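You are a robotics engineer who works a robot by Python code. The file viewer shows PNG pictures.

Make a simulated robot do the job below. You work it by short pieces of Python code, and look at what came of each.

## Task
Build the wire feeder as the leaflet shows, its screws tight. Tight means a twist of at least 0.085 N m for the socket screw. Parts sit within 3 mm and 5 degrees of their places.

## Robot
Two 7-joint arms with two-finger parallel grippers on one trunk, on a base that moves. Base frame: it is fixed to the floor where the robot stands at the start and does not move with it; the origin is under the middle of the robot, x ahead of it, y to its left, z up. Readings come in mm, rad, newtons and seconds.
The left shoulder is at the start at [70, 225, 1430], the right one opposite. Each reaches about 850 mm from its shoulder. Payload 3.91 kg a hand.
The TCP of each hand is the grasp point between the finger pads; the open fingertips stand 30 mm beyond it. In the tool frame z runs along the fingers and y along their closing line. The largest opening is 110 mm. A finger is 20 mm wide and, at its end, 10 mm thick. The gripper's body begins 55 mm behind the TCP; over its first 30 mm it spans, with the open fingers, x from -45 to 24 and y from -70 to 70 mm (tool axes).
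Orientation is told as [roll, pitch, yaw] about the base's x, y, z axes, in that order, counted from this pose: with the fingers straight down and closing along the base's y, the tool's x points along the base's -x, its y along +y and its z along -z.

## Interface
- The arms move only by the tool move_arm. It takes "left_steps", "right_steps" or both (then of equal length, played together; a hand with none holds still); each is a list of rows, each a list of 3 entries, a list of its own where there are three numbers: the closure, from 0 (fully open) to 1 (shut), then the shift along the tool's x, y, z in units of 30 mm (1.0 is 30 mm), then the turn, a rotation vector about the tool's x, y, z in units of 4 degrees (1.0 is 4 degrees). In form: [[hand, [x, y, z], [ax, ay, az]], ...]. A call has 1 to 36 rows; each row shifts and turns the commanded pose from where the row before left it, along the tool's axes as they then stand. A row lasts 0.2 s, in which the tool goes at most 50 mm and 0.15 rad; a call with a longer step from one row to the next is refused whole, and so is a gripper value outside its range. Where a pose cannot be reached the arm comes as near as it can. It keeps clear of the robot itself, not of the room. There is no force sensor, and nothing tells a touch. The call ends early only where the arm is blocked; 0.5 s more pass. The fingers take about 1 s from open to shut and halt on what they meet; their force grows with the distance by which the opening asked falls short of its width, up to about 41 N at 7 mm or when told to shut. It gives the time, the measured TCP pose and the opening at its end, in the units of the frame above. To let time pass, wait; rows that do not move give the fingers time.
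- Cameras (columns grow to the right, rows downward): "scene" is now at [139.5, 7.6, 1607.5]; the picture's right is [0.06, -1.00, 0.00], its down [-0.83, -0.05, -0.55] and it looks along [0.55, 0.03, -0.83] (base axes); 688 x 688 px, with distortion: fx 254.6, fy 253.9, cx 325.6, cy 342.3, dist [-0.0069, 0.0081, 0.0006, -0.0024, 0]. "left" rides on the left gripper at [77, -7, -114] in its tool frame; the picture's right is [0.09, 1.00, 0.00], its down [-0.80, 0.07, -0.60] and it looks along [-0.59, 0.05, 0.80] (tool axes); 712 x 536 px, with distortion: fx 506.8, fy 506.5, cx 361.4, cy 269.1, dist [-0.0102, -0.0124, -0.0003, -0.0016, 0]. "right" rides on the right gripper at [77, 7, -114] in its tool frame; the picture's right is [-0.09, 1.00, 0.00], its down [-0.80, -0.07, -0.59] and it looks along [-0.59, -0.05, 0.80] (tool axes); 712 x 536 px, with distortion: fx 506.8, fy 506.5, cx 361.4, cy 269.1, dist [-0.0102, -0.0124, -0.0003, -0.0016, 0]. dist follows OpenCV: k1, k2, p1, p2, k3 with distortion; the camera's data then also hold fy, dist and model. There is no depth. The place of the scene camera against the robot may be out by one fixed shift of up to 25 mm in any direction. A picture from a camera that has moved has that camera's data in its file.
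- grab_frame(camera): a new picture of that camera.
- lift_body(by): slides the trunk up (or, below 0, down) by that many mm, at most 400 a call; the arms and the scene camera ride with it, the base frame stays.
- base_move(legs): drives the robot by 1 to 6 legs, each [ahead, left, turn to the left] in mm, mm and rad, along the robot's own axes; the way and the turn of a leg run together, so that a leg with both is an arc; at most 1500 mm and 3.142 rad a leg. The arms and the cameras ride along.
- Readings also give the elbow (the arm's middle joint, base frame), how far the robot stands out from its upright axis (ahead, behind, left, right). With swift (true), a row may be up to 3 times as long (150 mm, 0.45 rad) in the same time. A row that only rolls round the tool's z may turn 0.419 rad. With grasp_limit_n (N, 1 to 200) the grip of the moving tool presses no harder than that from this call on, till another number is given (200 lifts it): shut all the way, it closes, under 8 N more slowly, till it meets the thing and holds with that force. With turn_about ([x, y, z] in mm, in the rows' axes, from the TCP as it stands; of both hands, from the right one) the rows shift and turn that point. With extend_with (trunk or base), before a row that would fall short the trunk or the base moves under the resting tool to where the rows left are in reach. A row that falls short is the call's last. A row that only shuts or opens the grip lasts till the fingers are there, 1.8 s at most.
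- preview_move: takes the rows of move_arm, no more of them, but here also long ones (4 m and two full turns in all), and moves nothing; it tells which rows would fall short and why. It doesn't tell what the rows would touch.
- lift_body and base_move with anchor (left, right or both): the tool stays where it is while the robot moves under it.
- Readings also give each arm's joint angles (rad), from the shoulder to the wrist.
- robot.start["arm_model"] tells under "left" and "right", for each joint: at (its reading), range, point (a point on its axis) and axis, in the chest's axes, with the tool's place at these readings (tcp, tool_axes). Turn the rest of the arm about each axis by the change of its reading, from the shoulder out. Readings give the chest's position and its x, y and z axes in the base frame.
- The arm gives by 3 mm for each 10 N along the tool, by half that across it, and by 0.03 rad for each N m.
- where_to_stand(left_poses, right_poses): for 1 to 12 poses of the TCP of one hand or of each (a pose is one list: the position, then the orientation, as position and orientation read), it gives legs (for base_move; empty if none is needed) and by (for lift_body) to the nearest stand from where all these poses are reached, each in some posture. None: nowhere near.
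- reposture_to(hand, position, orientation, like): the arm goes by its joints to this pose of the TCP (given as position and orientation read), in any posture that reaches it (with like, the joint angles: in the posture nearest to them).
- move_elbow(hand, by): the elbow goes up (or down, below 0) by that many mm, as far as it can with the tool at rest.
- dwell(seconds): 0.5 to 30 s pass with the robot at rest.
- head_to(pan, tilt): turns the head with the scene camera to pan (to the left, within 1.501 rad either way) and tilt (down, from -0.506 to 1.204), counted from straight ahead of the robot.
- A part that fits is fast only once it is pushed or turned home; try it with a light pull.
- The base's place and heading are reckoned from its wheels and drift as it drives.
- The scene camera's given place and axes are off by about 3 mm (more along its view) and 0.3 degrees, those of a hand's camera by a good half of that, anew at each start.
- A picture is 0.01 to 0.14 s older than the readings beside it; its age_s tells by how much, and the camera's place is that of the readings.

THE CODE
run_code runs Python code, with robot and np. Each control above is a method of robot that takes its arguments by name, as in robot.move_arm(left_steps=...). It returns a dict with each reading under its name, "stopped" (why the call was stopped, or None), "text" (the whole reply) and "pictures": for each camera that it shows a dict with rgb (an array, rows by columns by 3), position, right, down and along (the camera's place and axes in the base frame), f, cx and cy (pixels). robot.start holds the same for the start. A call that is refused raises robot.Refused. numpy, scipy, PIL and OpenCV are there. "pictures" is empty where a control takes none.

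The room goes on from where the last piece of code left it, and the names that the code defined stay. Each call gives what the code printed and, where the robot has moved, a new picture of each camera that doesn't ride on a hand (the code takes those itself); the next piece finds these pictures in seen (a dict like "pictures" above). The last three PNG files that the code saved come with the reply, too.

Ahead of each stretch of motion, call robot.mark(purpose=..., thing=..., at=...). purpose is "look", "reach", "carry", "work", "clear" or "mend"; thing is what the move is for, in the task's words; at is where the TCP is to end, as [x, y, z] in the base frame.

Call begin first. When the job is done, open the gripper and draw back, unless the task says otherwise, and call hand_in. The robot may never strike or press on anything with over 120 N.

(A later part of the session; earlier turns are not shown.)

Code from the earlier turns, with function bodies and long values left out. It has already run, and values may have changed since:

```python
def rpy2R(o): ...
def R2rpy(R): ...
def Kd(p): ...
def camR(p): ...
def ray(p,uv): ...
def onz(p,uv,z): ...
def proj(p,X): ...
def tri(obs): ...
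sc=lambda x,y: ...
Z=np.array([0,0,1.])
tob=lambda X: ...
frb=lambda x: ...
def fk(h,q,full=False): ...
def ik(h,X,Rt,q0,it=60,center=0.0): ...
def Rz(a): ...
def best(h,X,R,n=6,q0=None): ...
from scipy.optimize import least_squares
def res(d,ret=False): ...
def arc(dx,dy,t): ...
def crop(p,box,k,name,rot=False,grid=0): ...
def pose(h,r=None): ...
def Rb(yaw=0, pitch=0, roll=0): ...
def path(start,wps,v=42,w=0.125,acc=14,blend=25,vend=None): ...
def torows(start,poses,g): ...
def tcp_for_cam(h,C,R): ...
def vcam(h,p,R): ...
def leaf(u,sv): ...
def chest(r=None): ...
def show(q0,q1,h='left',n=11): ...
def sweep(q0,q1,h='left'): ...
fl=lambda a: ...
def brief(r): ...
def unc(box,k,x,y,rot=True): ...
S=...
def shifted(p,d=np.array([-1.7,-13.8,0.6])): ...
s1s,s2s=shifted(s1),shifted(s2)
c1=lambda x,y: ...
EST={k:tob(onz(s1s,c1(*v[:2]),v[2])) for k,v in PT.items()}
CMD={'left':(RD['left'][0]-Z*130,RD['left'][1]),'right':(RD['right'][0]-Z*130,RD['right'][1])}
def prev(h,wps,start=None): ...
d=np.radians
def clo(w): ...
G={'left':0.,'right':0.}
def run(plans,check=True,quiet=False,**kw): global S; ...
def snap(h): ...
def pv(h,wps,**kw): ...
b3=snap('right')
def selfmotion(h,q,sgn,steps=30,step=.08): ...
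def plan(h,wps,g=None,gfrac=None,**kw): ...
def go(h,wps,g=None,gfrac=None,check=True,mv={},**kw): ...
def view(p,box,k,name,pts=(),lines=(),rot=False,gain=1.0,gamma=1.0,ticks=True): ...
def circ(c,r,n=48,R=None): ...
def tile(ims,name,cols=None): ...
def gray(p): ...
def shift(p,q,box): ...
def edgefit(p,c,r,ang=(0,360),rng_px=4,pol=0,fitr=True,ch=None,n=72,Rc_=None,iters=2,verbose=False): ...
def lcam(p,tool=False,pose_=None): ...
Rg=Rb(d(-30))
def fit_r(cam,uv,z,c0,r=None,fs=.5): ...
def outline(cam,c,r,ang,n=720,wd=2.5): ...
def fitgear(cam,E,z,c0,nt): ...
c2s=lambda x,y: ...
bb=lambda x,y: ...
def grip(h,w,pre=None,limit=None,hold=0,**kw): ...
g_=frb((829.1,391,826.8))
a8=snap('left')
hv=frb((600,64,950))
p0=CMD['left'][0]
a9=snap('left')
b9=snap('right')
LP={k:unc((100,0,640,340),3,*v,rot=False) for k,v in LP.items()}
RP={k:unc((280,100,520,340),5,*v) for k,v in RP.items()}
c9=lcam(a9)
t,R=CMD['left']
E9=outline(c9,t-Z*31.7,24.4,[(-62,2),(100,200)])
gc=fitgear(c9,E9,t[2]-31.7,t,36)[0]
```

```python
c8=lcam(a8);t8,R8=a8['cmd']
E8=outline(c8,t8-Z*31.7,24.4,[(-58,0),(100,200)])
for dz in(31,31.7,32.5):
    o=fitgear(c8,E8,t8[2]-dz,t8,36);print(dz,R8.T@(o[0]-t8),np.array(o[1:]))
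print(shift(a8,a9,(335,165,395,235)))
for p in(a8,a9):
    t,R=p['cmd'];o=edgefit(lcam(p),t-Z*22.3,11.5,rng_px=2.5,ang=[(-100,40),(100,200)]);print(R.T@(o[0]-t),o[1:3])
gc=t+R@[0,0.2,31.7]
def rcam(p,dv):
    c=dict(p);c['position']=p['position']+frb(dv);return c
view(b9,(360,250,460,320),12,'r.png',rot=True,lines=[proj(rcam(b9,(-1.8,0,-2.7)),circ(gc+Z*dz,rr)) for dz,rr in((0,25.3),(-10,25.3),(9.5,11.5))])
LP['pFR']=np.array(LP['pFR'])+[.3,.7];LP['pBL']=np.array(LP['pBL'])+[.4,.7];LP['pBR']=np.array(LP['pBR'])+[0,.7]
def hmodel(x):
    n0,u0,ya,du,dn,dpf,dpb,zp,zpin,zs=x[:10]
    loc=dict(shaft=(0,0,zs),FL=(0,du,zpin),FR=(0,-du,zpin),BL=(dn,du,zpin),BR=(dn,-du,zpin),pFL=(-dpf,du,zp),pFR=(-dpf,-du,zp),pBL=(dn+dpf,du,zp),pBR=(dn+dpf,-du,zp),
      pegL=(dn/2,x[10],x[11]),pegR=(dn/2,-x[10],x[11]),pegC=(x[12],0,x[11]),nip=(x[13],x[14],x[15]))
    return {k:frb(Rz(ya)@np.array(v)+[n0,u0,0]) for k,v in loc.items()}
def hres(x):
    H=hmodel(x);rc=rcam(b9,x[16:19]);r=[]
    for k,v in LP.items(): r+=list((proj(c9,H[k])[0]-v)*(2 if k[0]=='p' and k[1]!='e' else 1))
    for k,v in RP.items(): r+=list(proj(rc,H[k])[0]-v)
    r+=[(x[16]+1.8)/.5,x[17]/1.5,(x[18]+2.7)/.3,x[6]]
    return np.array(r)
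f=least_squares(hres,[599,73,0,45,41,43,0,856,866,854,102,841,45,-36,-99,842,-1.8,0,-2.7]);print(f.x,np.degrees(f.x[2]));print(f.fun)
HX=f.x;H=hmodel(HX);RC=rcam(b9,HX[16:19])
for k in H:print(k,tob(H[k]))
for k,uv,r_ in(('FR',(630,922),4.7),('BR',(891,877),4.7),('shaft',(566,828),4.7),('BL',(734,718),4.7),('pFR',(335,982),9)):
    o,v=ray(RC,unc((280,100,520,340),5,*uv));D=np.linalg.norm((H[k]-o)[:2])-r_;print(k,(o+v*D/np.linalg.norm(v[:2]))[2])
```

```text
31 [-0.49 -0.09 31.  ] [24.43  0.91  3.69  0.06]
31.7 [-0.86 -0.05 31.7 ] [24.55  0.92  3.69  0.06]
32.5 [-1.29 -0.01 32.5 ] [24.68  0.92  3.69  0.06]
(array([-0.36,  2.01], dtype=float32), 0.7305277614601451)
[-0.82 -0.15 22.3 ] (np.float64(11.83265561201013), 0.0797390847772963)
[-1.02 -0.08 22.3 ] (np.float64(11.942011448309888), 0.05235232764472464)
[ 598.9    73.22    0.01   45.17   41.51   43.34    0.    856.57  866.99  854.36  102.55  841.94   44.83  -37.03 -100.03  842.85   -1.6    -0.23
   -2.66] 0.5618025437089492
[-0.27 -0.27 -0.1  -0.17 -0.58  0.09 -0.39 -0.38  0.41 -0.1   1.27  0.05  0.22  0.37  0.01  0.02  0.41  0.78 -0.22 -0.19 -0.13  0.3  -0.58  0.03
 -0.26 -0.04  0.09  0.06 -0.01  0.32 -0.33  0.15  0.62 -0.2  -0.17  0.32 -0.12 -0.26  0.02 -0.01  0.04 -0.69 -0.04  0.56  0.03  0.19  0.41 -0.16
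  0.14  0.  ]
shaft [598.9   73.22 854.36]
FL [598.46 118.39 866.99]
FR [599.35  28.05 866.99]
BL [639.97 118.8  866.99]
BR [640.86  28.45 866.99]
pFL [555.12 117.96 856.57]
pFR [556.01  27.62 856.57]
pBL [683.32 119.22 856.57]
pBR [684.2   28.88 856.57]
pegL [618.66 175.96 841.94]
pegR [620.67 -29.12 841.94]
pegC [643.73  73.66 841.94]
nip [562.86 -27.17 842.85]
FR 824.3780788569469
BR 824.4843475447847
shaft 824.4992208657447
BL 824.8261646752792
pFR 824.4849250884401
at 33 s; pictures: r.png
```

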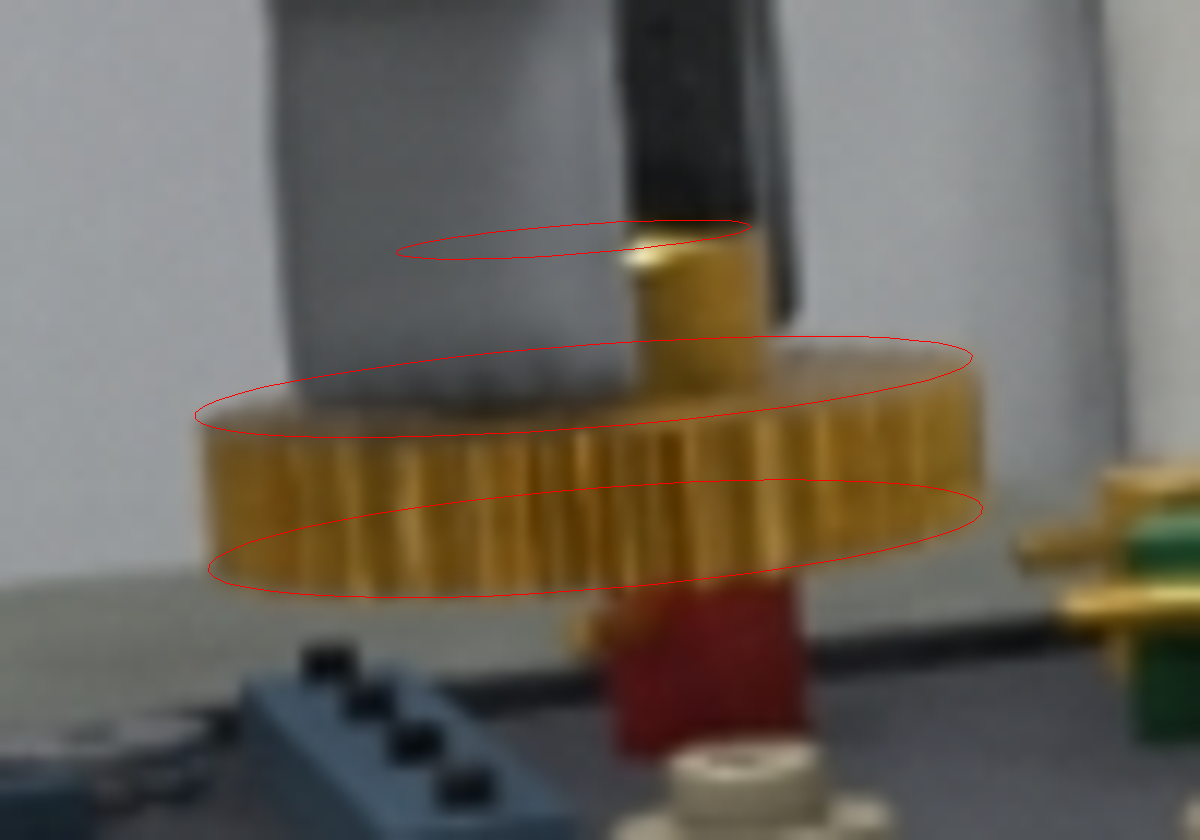

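```python
ZH=824.5
off=np.array([-0.8,-0.1,0])
xy=(H['shaft']-Rg@off)[:2]
go('left',[(np.r_[xy,920],Rg),(np.r_[xy,899],Rg)],v=25,acc=10,vend=4,blend=12)
def regpost(p,keys,verbose=True):
    c=lcam(p);out=[]
    for k in keys:
        o=edgefit(c,H[k],8.8,rng_px=4,fitr=True);dv=tob(o[0]-H[k])
        if verbose:print('  ',k,dv[:2],round(o[1],2),round(o[2],2))
        out.append(dv)
    return np.mean(out,0)
def rreg(p,boxes=((395,112,460,165),(325,125,360,165))):
    # register the right picture on the housing's near end
    c=dict(RC);c['rgb']=p['rgb'];sh=np.mean([shift(b9,p,b)[0] for b in boxes],0)
    c['cx']=RC['cx']+sh[0];c['cy']=RC['cy']+sh[1];print('   right shift',sh);return c
a10=snap('left');b10=snap('right')
regpost(a10,['pFR','pBL'])
t,R=CMD['left'];gc=t+R@(off+[0,0,31.5])
rc=rreg(b10)
view(a10,(100,0,640,340),3,'l.png',lines=[proj(lcam(a10),circ(H[k],8.8)) for k in('pFR','pBL','pBR')])
view(b10,(360,190,460,270),12,'r.png',rot=True,lines=[proj(rc,circ(gc+Z*dz,rr)) for dz,rr in((0,25.3),(-10,25.3))]+[proj(rc,circ(H['shaft']-Z*3,4.7))])
```

```text
left n 6 t 34.2 cmd [598.26  73.7  899.  ] err [-0.65 -0.9  -1.  ] [-0.14  0.21  0.03] w 23.0 q [ 1.49  0.56 -1.93  1.84 -1.19 -0.17  2.85] cz 1296.2
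 cam 17 left vs cmd (bench) [-0.46 -1.49  0.4 ] [-0.07  0.08  0.04]
 cam 18 right vs cmd (bench) [ 0.24 -1.58 -1.7 ] [ 0.19  0.14 -0.15]
   pFR [ 1.33 -0.22] 8.51 0.04
   pBL [1.91 0.31] 8.84 0.08
   right shift [ 0.09 -0.17]
at 34 s; pictures: scene, l.png, r.png
```

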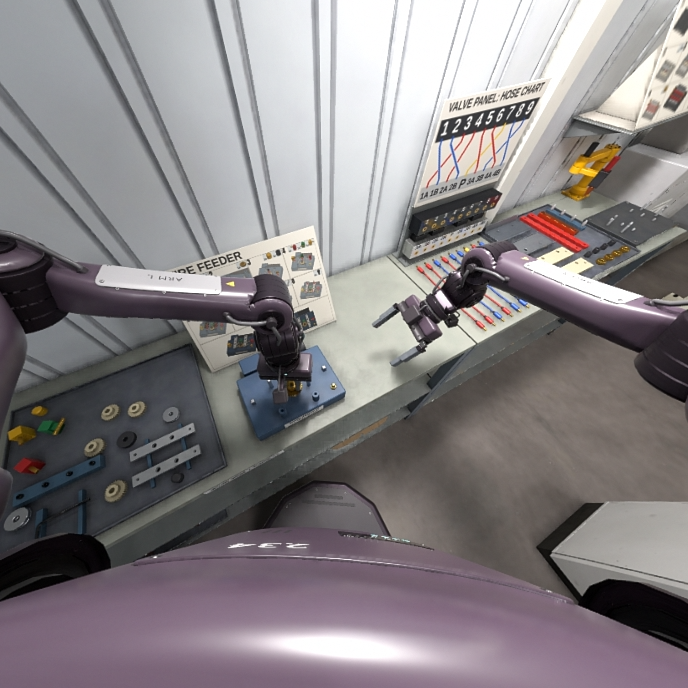

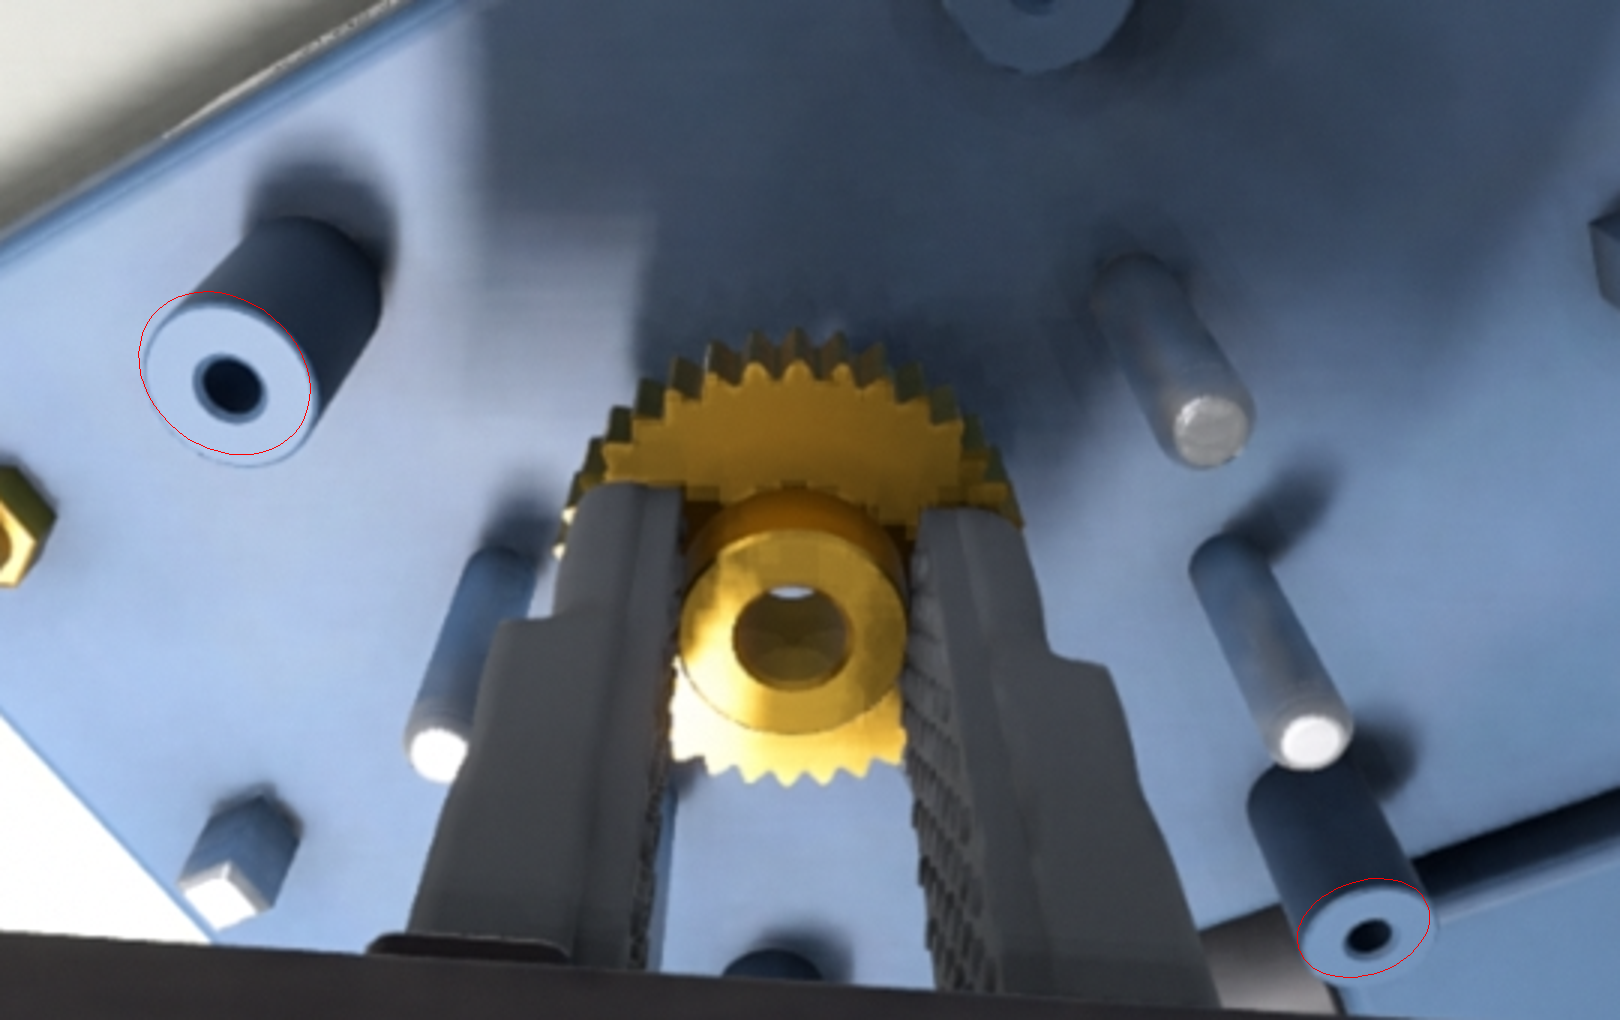

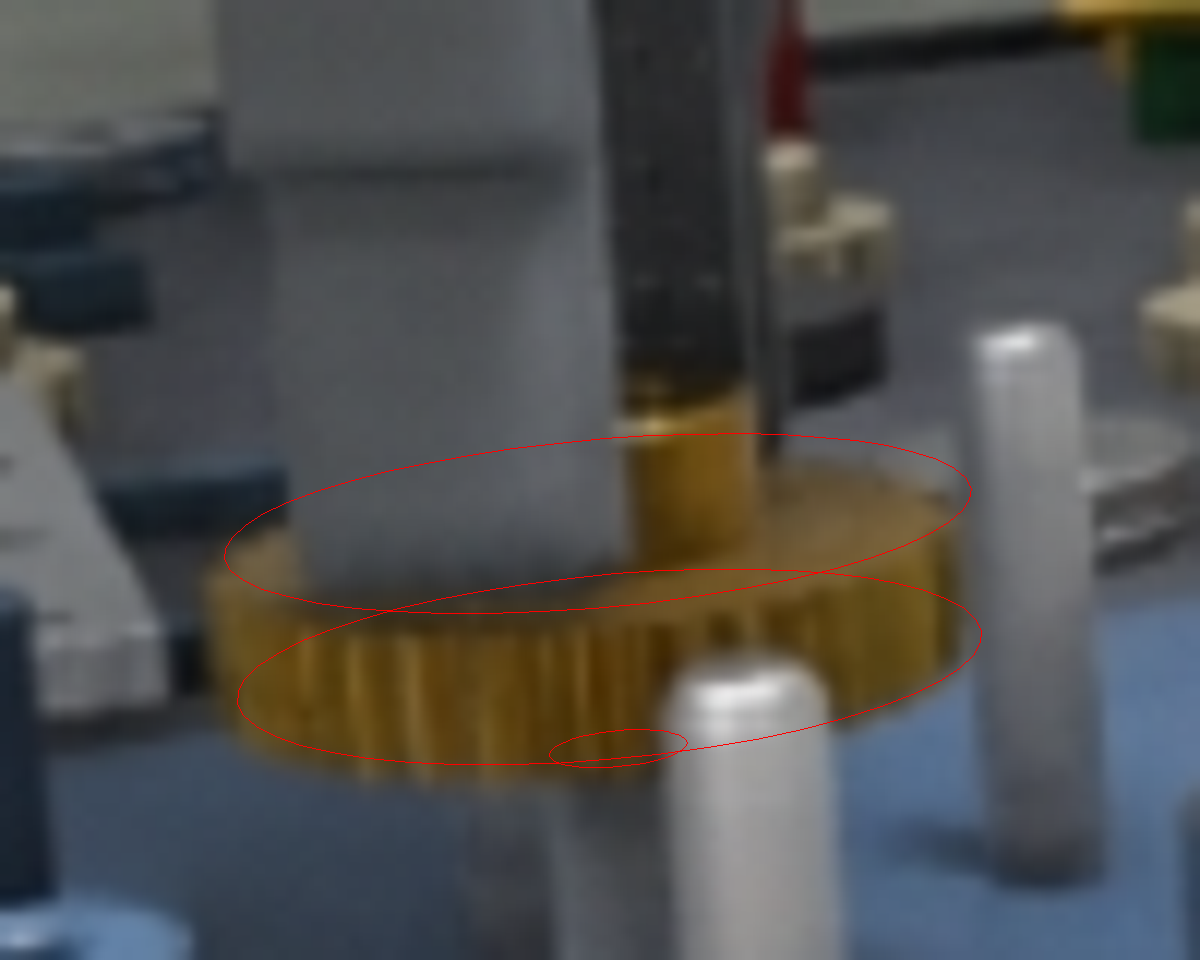

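```python
xy2=xy+frb((1.1,0.3,0))[:2]
go('left',[(np.r_[xy2,897.5],Rg),(np.r_[xy2,867.3],Rg)],v=9,acc=4,vend=3,blend=1)
a11=snap('left');b11=snap('right')
t,R=CMD['left'];rc=rreg(b11)
print(shift(a10,a11,(335,110,395,175)))
view(a11,(100,0,640,340),3,'l.png',lines=[proj(lcam(a11),circ(H[k],8.8)) for k in('pFR','pBL','pBR')])
view(b11,(360,160,460,240),12,'r.png',rot=True,lines=[proj(rc,circ(np.r_[H['shaft'][:2],ZH+dz],rr)) for dz,rr in((0,25.3),(10,25.3))])
```

```text
left n 6 t 35.7 cmd [599.36  74.   867.3 ] err [-0.15 -0.66 -1.7 ] [-0.14  0.21  0.03] w 23.0 q [ 1.45  0.54 -1.98  1.78 -1.12 -0.2   2.81] cz 1297.1
 cam 19 left vs cmd (bench) [ 0.2  -0.45  0.  ] [-0.14  0.24  0.06]
 cam 20 right vs cmd (bench) [ 0.06 -1.96 -1.6 ] [ 0.2   0.12 -0.16]
   right shift [ 0.22 -0.36]
(array([0.04, 0.05], dtype=float32), 0.9685482027932815)
at 36 s; pictures: scene, l.png, r.png
```

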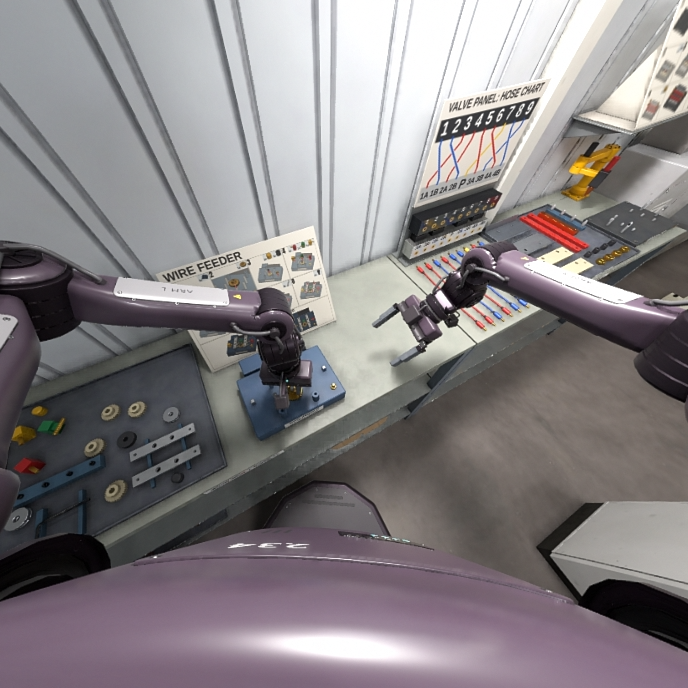

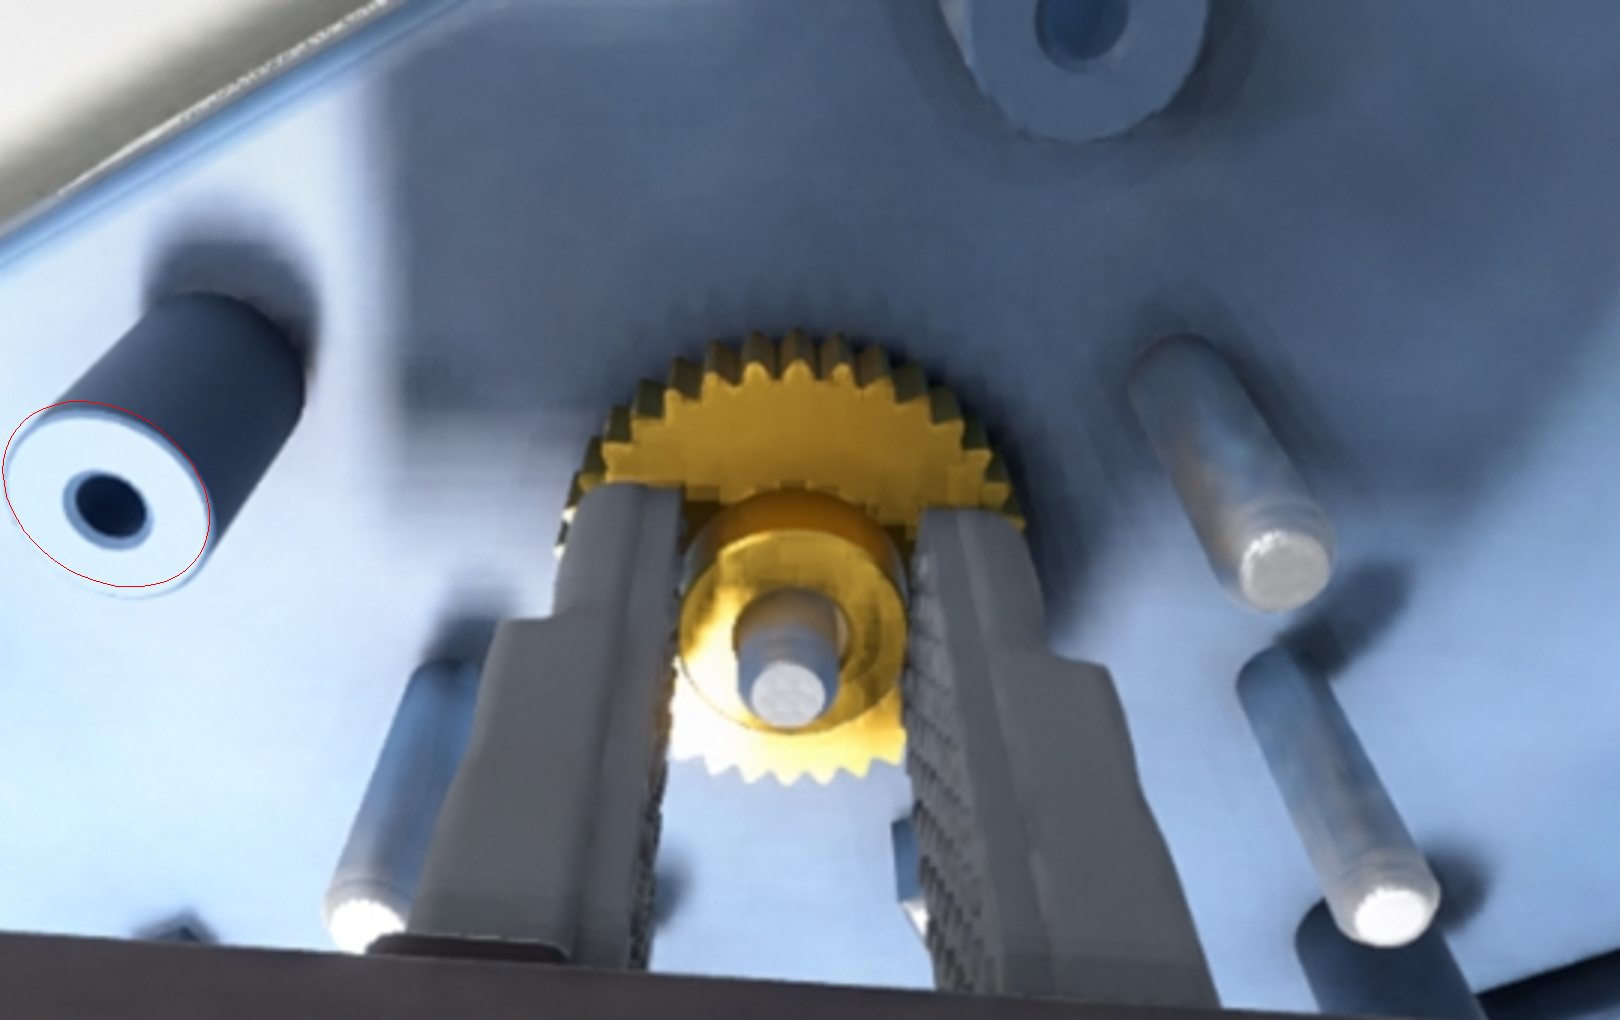

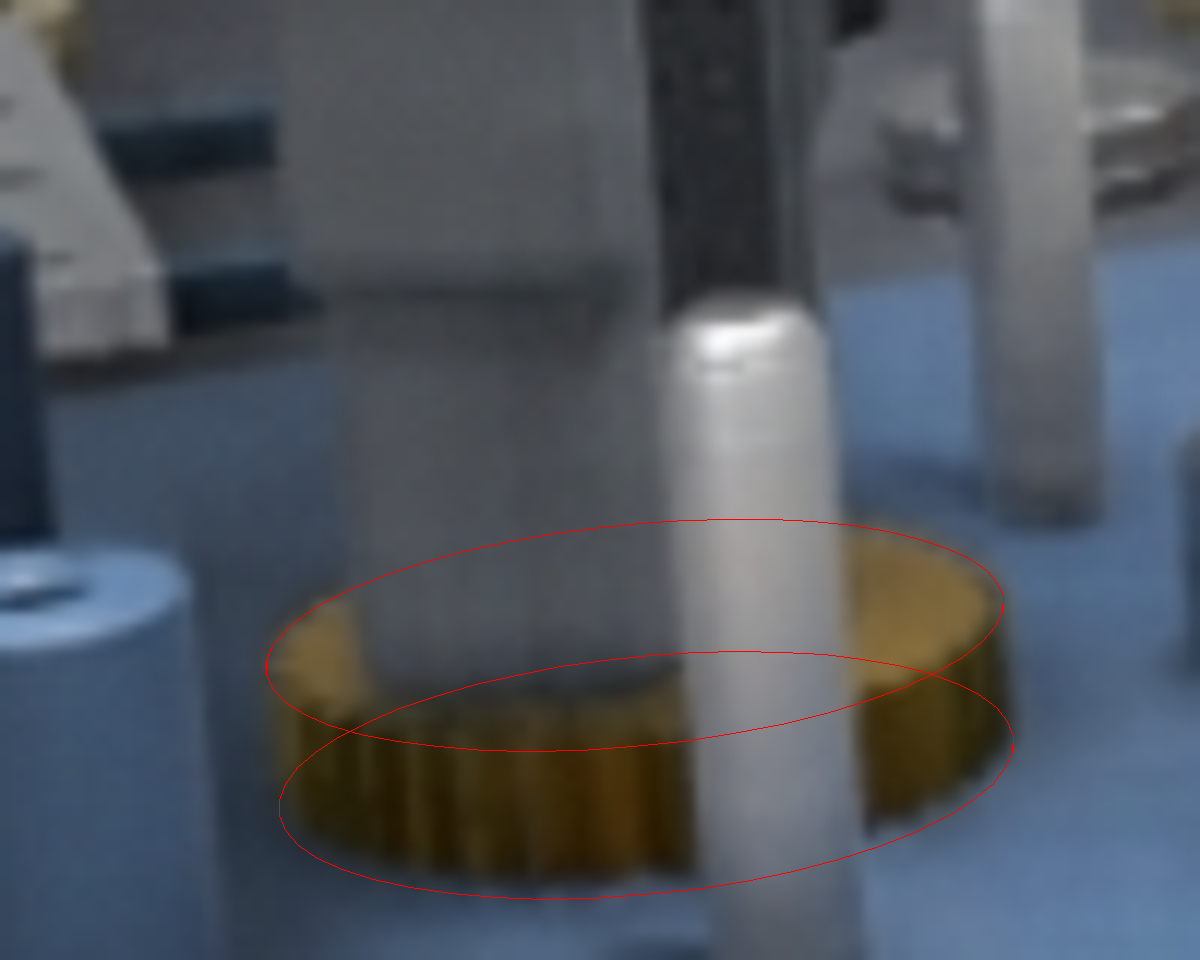

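```python
def seq(h,*segs,check=True,**mv):
    """segs: ('m',wps,kw) a path; ('g',width) a grip row; ('s',width) set the opening for the rows that follow; ('w',n) rest"""
    ps=[];gs=[];cur=CMD[h];g=G[h]
    for s_ in segs:
        if s_[0]=='m':
            p_=path(cur,s_[1],**(s_[2] if len(s_)>2 else {}));ps+=p_
            g2=s_[3] if len(s_)>3 else None
            if g2: 
                k=int(len(p_)*g2[1]);gs+=[g]*k+[clo(g2[0])]*(len(p_)-k);g=clo(g2[0])
            else: gs+=[g]*len(p_)
            cur=p_[-1]
        elif s_[0]=='g': g=clo(s_[1]);ps.append(cur);gs.append(g)
        elif s_[0]=='s': g=clo(s_[1])
        elif s_[0]=='w': ps+=[cur]*s_[1];gs+=[g]*s_[1]
        elif s_[0]=='r': ps+=s_[1];gs+=[g]*len(s_[1]);cur=ps[-1]
    return run({h:(ps,gs)},check=check,**mv)
for k in EST: EST[k]=EST[k]+[16,4,-3]
p0=CMD['left'][0]
robot.mark(purpose='clear',thing='drive gear',at=fl(p0))
seq('left',('r',[(p0-Z*.9,Rg)]),('g',36))
hv=frb((538,389,895));Rc0=Rb(0)
robot.mark(purpose='reach',thing='black cap',at=fl(frb((538,389,822))))
seq('left',('m',[(p0+Z*62,Rg),(frb((560,250,935)),Rb(d(-15))),(hv,Rc0)],dict(blend=35)))
a12=snap('left');b12=snap('right')
view(a12,(100,0,640,340),3,'l.png');view(b12,(280,100,520,340),5,'r.png',rot=True)
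```

```text
left n 2 t 36.6 cmd [599.36  74.   866.4 ] err [-0.84 -0.16 -0.2 ] [-0.03  0.28  0.03] w 35.9 q [ 1.44  0.53 -1.98  1.77 -1.12 -0.2   2.81] cz 1297.1
left n 12 t 40.0 cmd [538. 389. 895.] err [ 0.31 -1.63  0.  ] [ 0.    0.11 -0.06] w 35.9 q [ 1.38  1.85 -2.11  2.39 -0.99 -0.46  2.5 ] cz 1297.9
 cam 21 left vs cmd (bench) [-1.45 -2.21 -0.3 ] [-0.01  0.14 -0.06]
 cam 22 right vs cmd (bench) [ 0.01  0.98 -0.7 ] [ 0.07  0.19 -0.27]
at 40 s; pictures: scene, l.png, r.png
```

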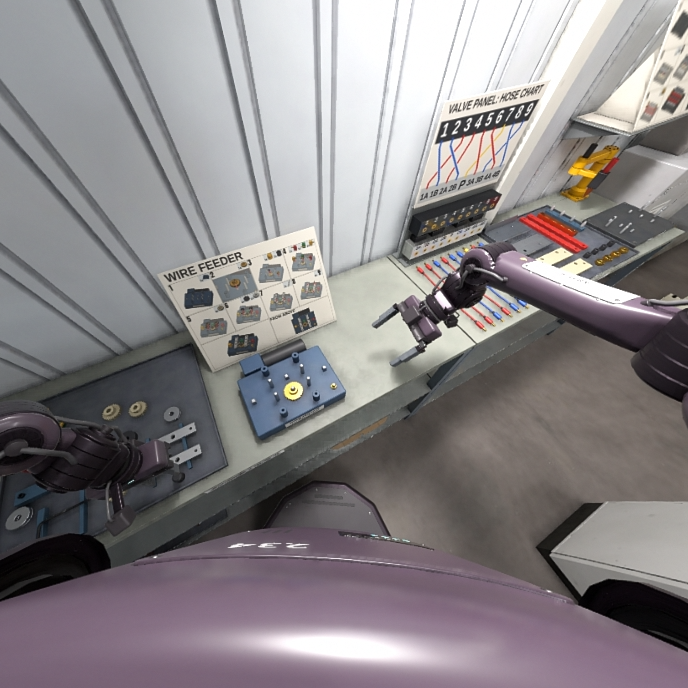

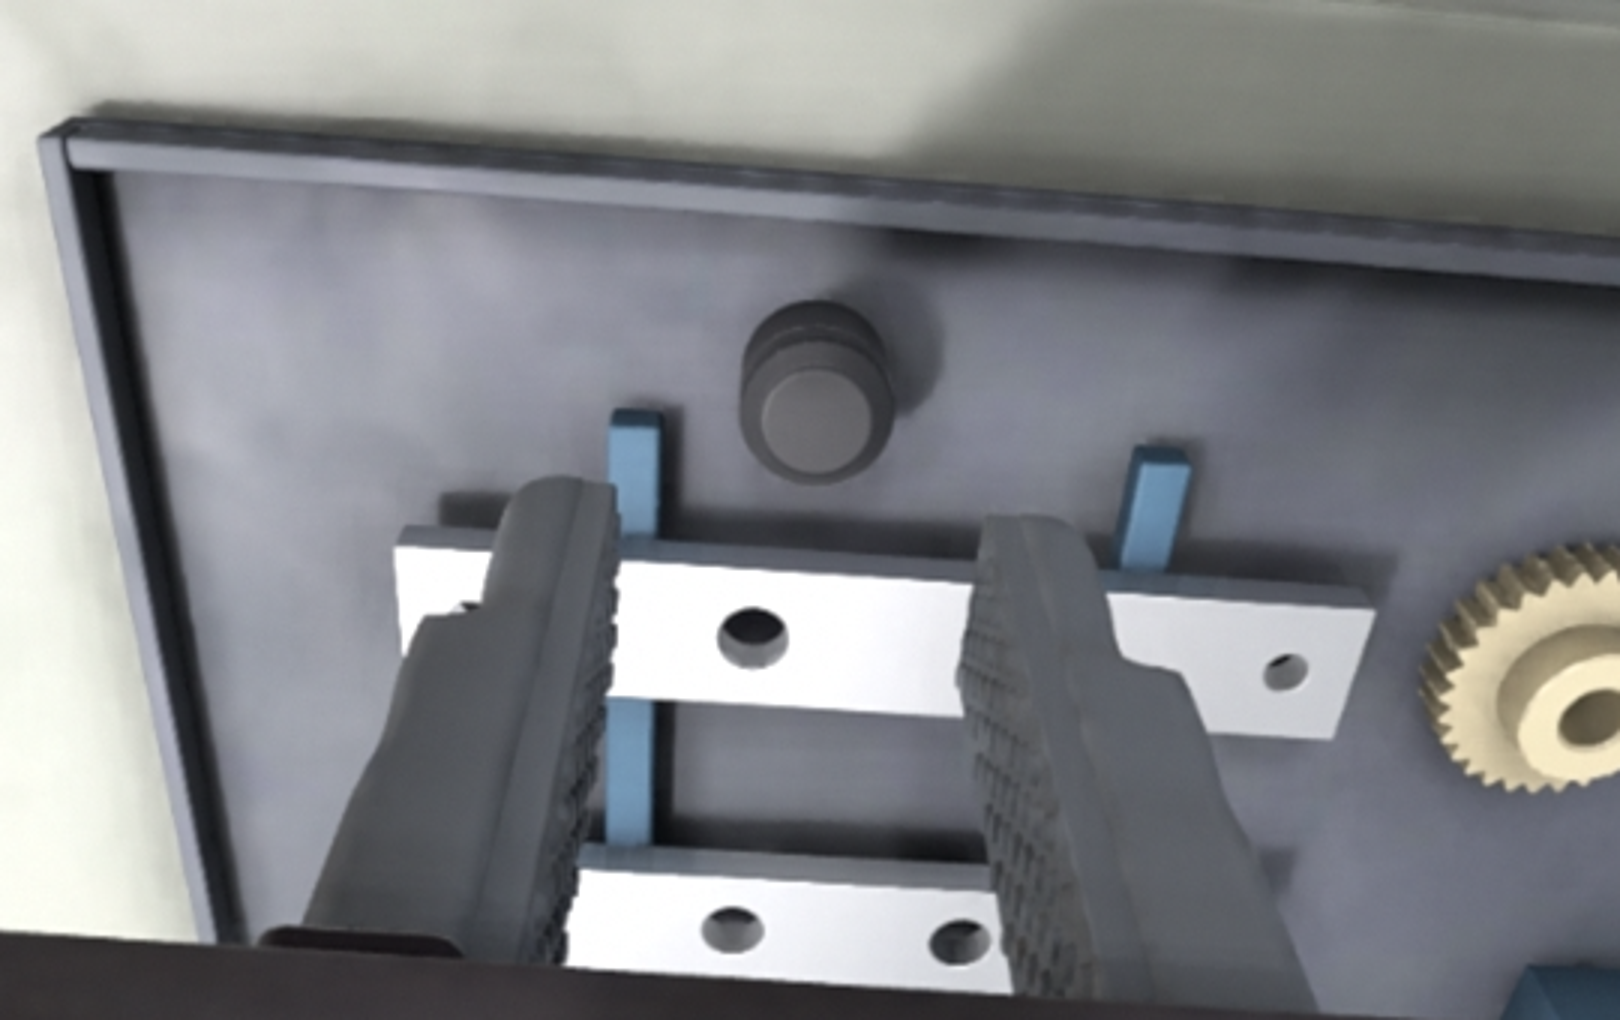

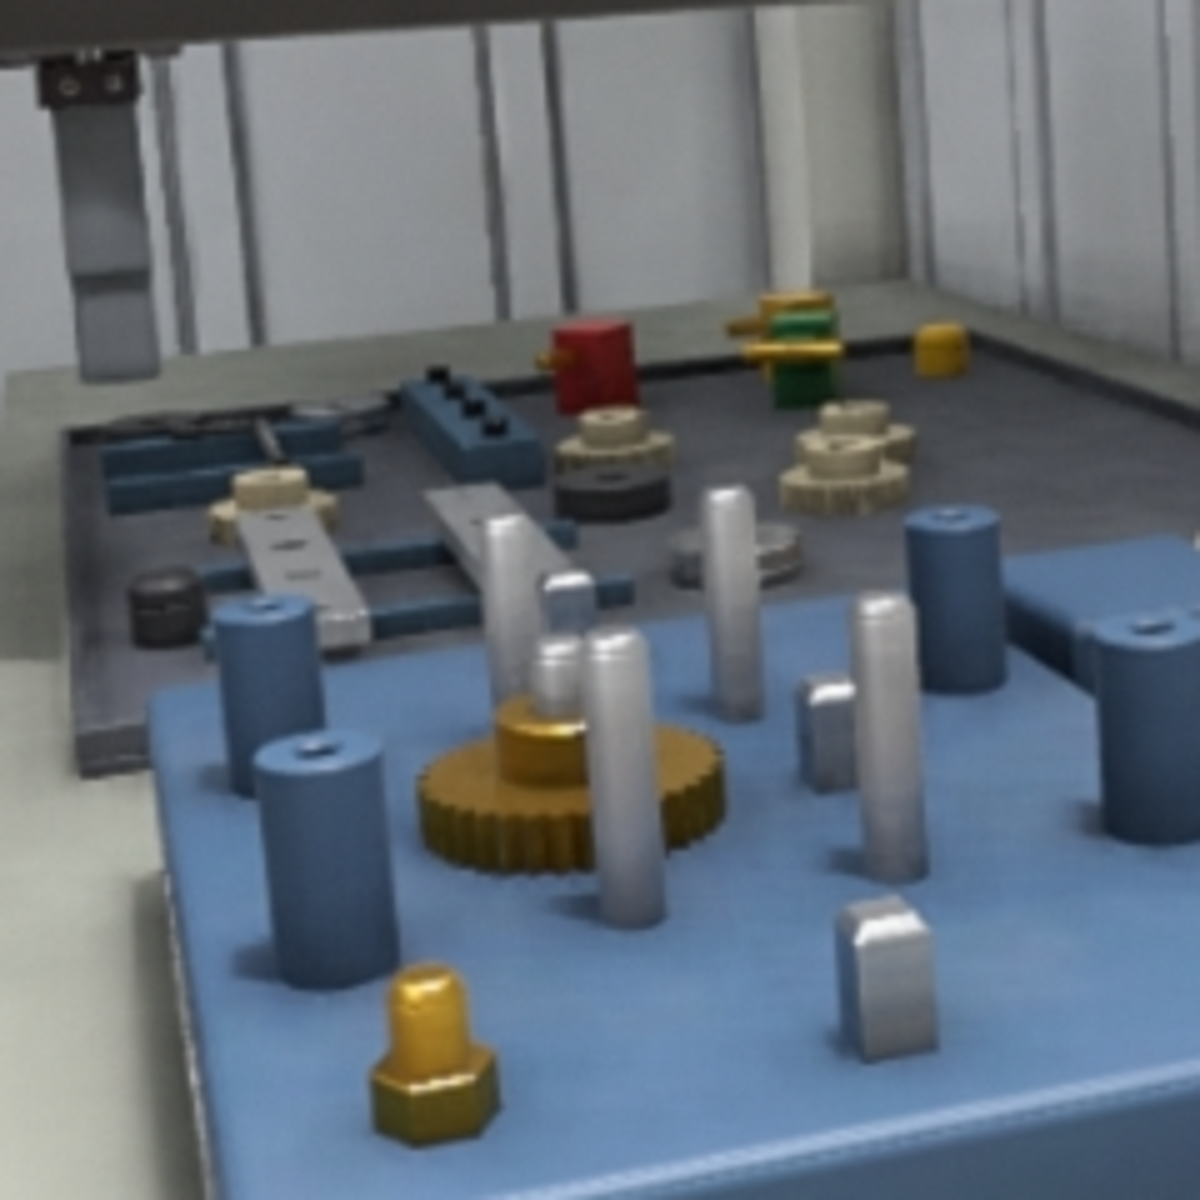

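```python
ZM=785.1
c=lcam(a12);L3=lambda x,y:unc((100,0,640,340),3,x,y,rot=False)
for z in(803,806,809):
    o=edgefit(c,onz(c,L3(816,421),z),7.6,rng_px=2.5);print(z,tob(o[0]),o[1:3])
o=edgefit(c,onz(c,L3(816,370),ZM),11,rng_px=4,ang=[(120,240)],fitr=True);print(tob(o[0]),o[1:3])
print(tob(onz(c,L3(818,300),ZM)),[tob(onz(c,L3(*v),802)) for v in((740,405),(894,412),(816,485))])
rc=rreg(b12)
print(tob(tri([(c,L3(816,421)),(rc,unc((280,100,520,340),5,166,575))])[0]))
print(tob(tri([(c,L3(753,637)),(rc,unc((280,100,520,340),5,302,575))])[0]))
print(tob(tri([(c,L3(1286,672)),(rc,unc((280,100,520,340),5,277,517))])[0]))
for v in((395,546),(1374,609),(1334,739),(753,637),(1286,672),(733,929),(960,942),(636,420),(1162,460)):print(v,tob(onz(c,L3(*v),803)))
```

```text
803 [544.11 393.01 803.  ] (np.float64(7.64420540993601), 0.05787506857304514)
806 [542.9  392.84 806.  ] (np.float64(7.532042766991096), 0.05745249611060954)
809 [541.69 392.67 809.  ] (np.float64(7.419231570475449), 0.0569096506409017)
[543.69 393.13 785.1 ] (np.float64(11.079097493787756), 0.0057371573110556184)
[532.67 392.44 785.1 ] [array([542.92, 382.14, 802.  ]), array([542.03, 403.85, 802.  ]), array([554.02, 393.97, 802.  ])]
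   right shift [-0.66 -1.26]
[541.88 392.71 806.31]
[578.89 386.67 802.93]
[577.83 470.31 803.71]
(395, 546) [568.71 332.66 803.  ]
(1374, 609) [566.27 480.99 803.  ]
(1334, 739) [590.18 482.04 803.  ]
(753, 637) [579.53 386.7  803.  ]
(1286, 672) [578.46 470.67 803.  ]
(733, 929) [639.2  387.59 803.  ]
(960, 942) [638.75 428.27 803.  ]
(636, 420) [546.   367.71 803.  ]
(1162, 460) [545.35 442.95 803.  ]
at 40 s; pictures: none, as the robot has not moved
```

```python
g_=frb((542.8,393,822.5))
seq('left',('s',30),('m',[(g_+Z*32,Rg),(g_,Rg)],dict(v=25,acc=10,vend=4,blend=10)))
a13=snap('left');c=lcam(a13);t,R=CMD['left']
o=edgefit(c,frb((543.3,393,805)),7.57,rng_px=6);print(tob(o[0]),o[1:3],R.T@(o[0]-t))
view(a13,(220,60,520,300),5,'l.png',pts=o[3],gamma=.7)
```

```text
left n 10 t 42.3 cmd [542.8 393.  822.5] err [ 0.06 -0.7  -1.1 ] [ 0.18 -0.04  0.21] w 29.9 q [ 1.26  1.61 -2.28  2.17 -0.64 -0.5   1.9 ] cz 1303.2
 cam 23 left vs cmd (bench) [-0.51 -1.23 -0.3 ] [0.29 0.02 0.25]
[542.67 392.94 805.  ] (np.float64(7.491910398408678), 0.04279189651398818) [ 0.08 -0.12 17.5 ]
at 42 s; pictures: scene, l.png
```

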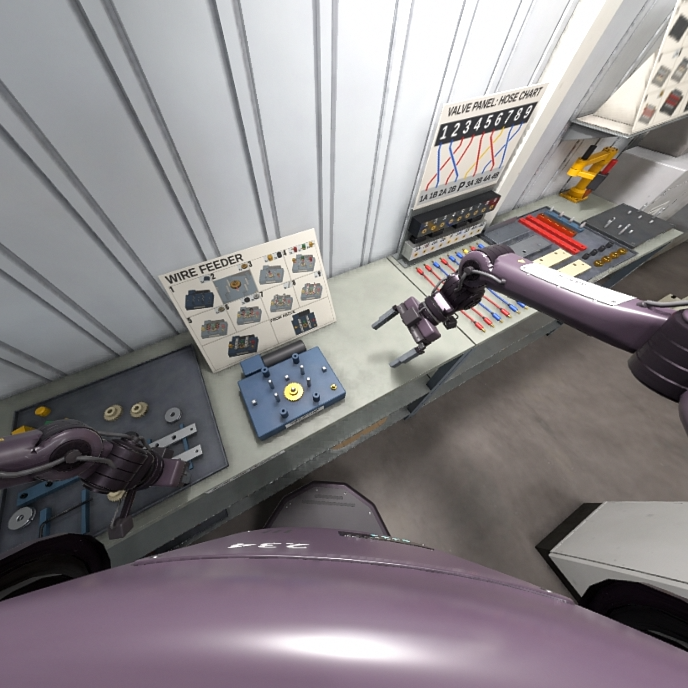

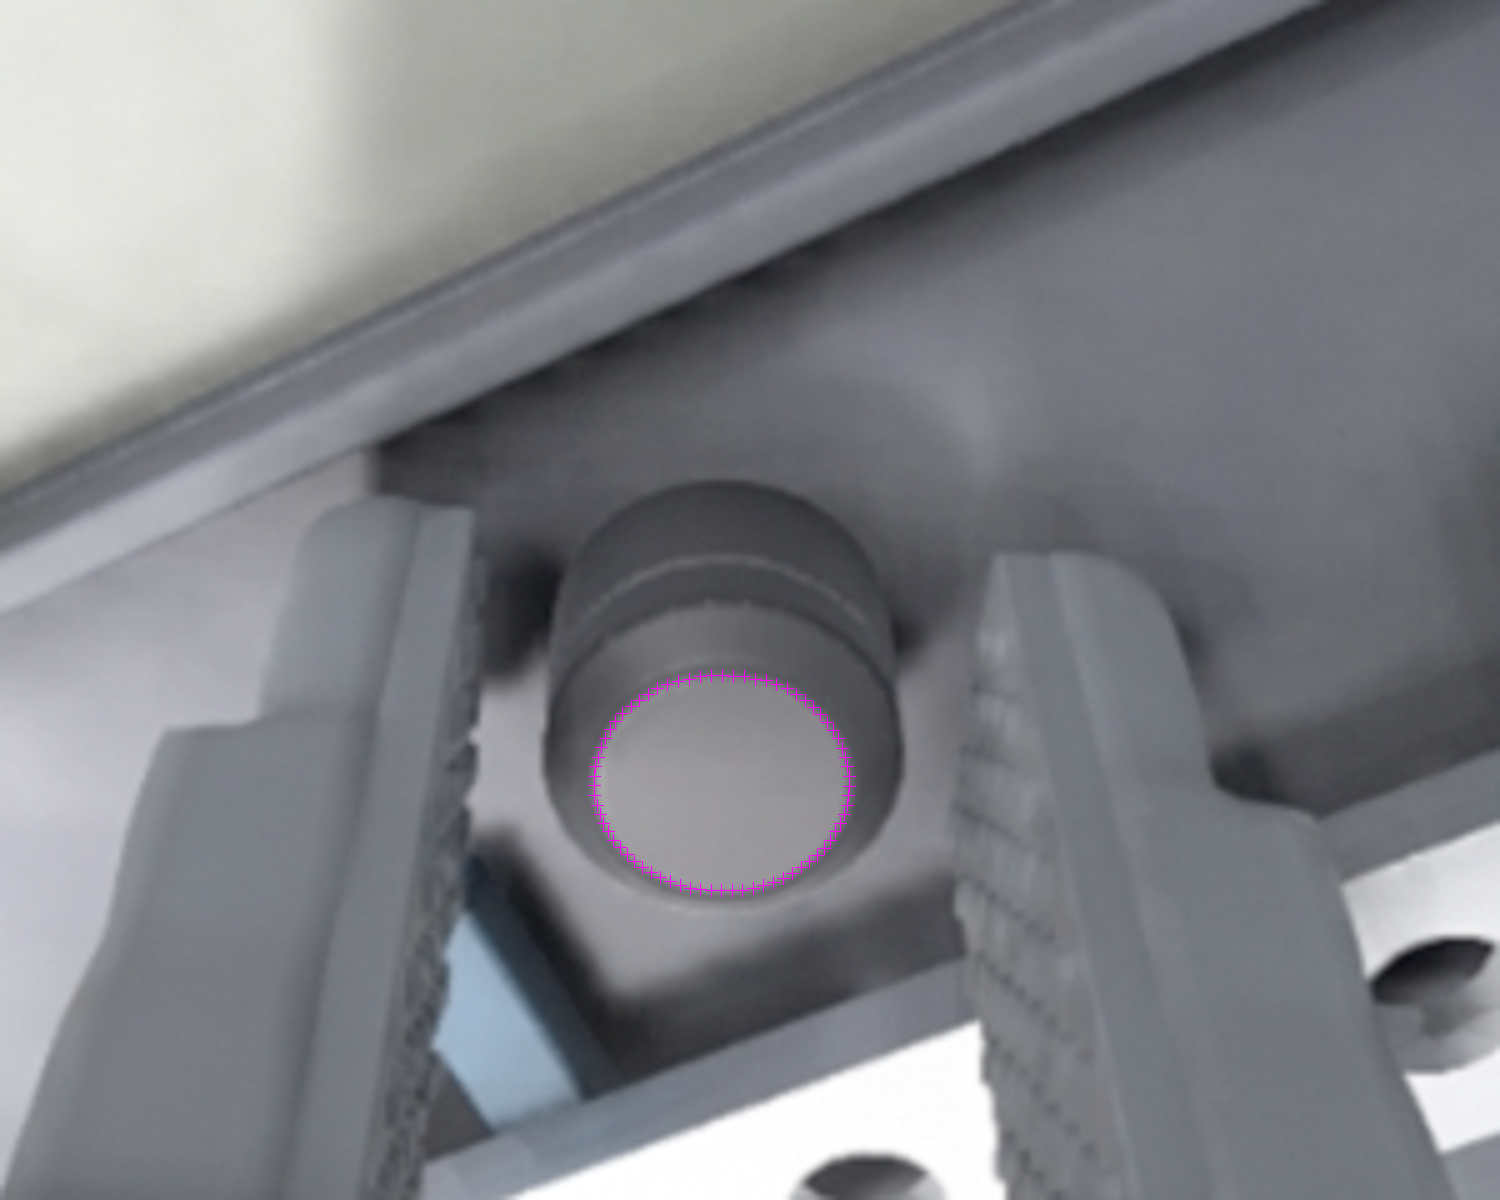

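```python
BIAS=frb((1.1,0.3,1.3))
p0=CMD['left'][0]
robot.mark(purpose='reach',thing='black cap',at=fl(p0))
seq('left',('g',0))
assert 19<S['left_width']<24
tg=np.r_[H['shaft'][:2],854.4+37.4+6]+BIAS
robot.mark(purpose='carry',thing='black cap',at=fl(tg-Z*17))
seq('left',('m',[(p0+Z*60,Rg),(frb((565,260,945)),Rg),(tg+Z*42,Rg),(tg,Rg)],dict(blend=30,vend=5)))
a14=snap('left');b14=snap('right')
FR_={'pFR':3.0,'pBL':3.0,'pBR':3.0,'pFL':3.0,'FL':3.3,'FR':3.3,'BL':3.3,'BR':3.3,'shaft':3.3,'nip':3.0}
def darkblob(p,uv,rad):
    g=gray(p);x0,y0=int(round(uv[0])),int(round(uv[1]));k=int(rad*2.2)+3
    if x0-k<0 or y0-k<0 or x0+k>=712:return None
    w=g[y0-k:y0+k+1,x0-k:x0+k+1];return w,x0-k,y0-k
def feats(p,keys,c=None,rng_px=5):
    c=c or lcam(p);out={}
    for k in keys:
        if k[0]=='p':
            o=edgefit(c,H[k],8.8,rng_px=rng_px,fitr=False,iters=3)
        else:
            o=edgefit(c,H[k],FR_[k],rng_px=rng_px-1,pol=-1,fitr=True,iters=3)
        out[k]=(proj(c,o[0])[0],o[1],o[2],tob(o[0]-H[k]))
    return out
OB=[(a9,['pFR','pBL','pBR','FL','BL']),(a10,['pFR','pBL','FL','BL']),(a11,['pFR','FL','BL']),(a14,['pFR','pBL','FL','BL'])]
FE=[]
for p,ks in OB:
    fe=feats(p,ks);FE.append(fe)
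    for k,v in fe.items():print(p['id'],k,v[0],round(v[1],2),round(v[2],2),v[3])
view(a14,(100,0,640,340),3,'l.png',pts=[v[0] for v in FE[-1].values()])
```

```text
left n 1 t 43.3 cmd [542.8 393.  822.5] err [ 0.1  -1.11 -0.8 ] [0.08 0.02 0.21] w 20.5 q [ 1.26  1.61 -2.28  2.17 -0.64 -0.49  1.9 ] cz 1303.2
left n 16 t 47.5 cmd [600.    73.52 899.1 ] err [-1.3   0.71 -0.5 ] [ 0.02 -0.08  0.21] w 20.5 q [ 1.4   0.57 -1.84  1.81 -1.24 -0.23  2.81] cz 1308.3
 cam 24 left vs cmd (bench) [-1.49  0.63  0.8 ] [0.06 0.07 0.21]
 cam 25 right vs cmd (bench) [-0.8  -0.99 -1.5 ] [ 0.09  0.1  -0.32]
15 pFR [230.75  62.86] 8.8 0.3 [-0.11 -0.05  0.  ]
15 pBL [540.91 230.61] 8.8 0.07 [0.11 0.   0.  ]
15 pBR [370.57 293.79] 8.8 0.07 [0.21 0.12 0.  ]
15 FL [493.77  71.52] 3.42 0.05 [ 0.14 -0.04  0.  ]
15 BL [522.58 164.13] 3.39 0.05 [-0.03 -0.13  0.  ]
17 pFR [177.02 129.15] 8.8 0.29 [ 1.49 -0.15  0.  ]
17 pBL [555.6  312.17] 8.8 0.09 [1.87 0.3  0.  ]
17 FL [502.58 142.84] 3.54 0.1 [1.78 0.26 0.  ]
17 BL [536.97 247.39] 3.68 0.18 [2.21 0.3  0.  ]
19 pFR [134.6  169.76] 8.8 0.1 [ 0.92 -0.97  0.  ]
19 FL [527.59 190.08] 3.67 0.16 [ 1.81 -0.07  0.  ]
19 BL [563.67 305.63] 3.72 0.15 [ 2.17 -0.11  0.  ]
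24 pFR [173.42 126.37] 8.8 0.13 [ 2.03 -0.86  0.  ]
24 pBL [552.22 310.18] 8.8 0.06 [ 2.05 -0.9   0.  ]
24 FL [498.86 138.85] 3.02 0.13 [ 1.88 -0.59  0.  ]
24 BL [533.63 245.44] 3.59 0.17 [ 2.74 -0.74  0.  ]
at 48 s; pictures: scene, l.png
```

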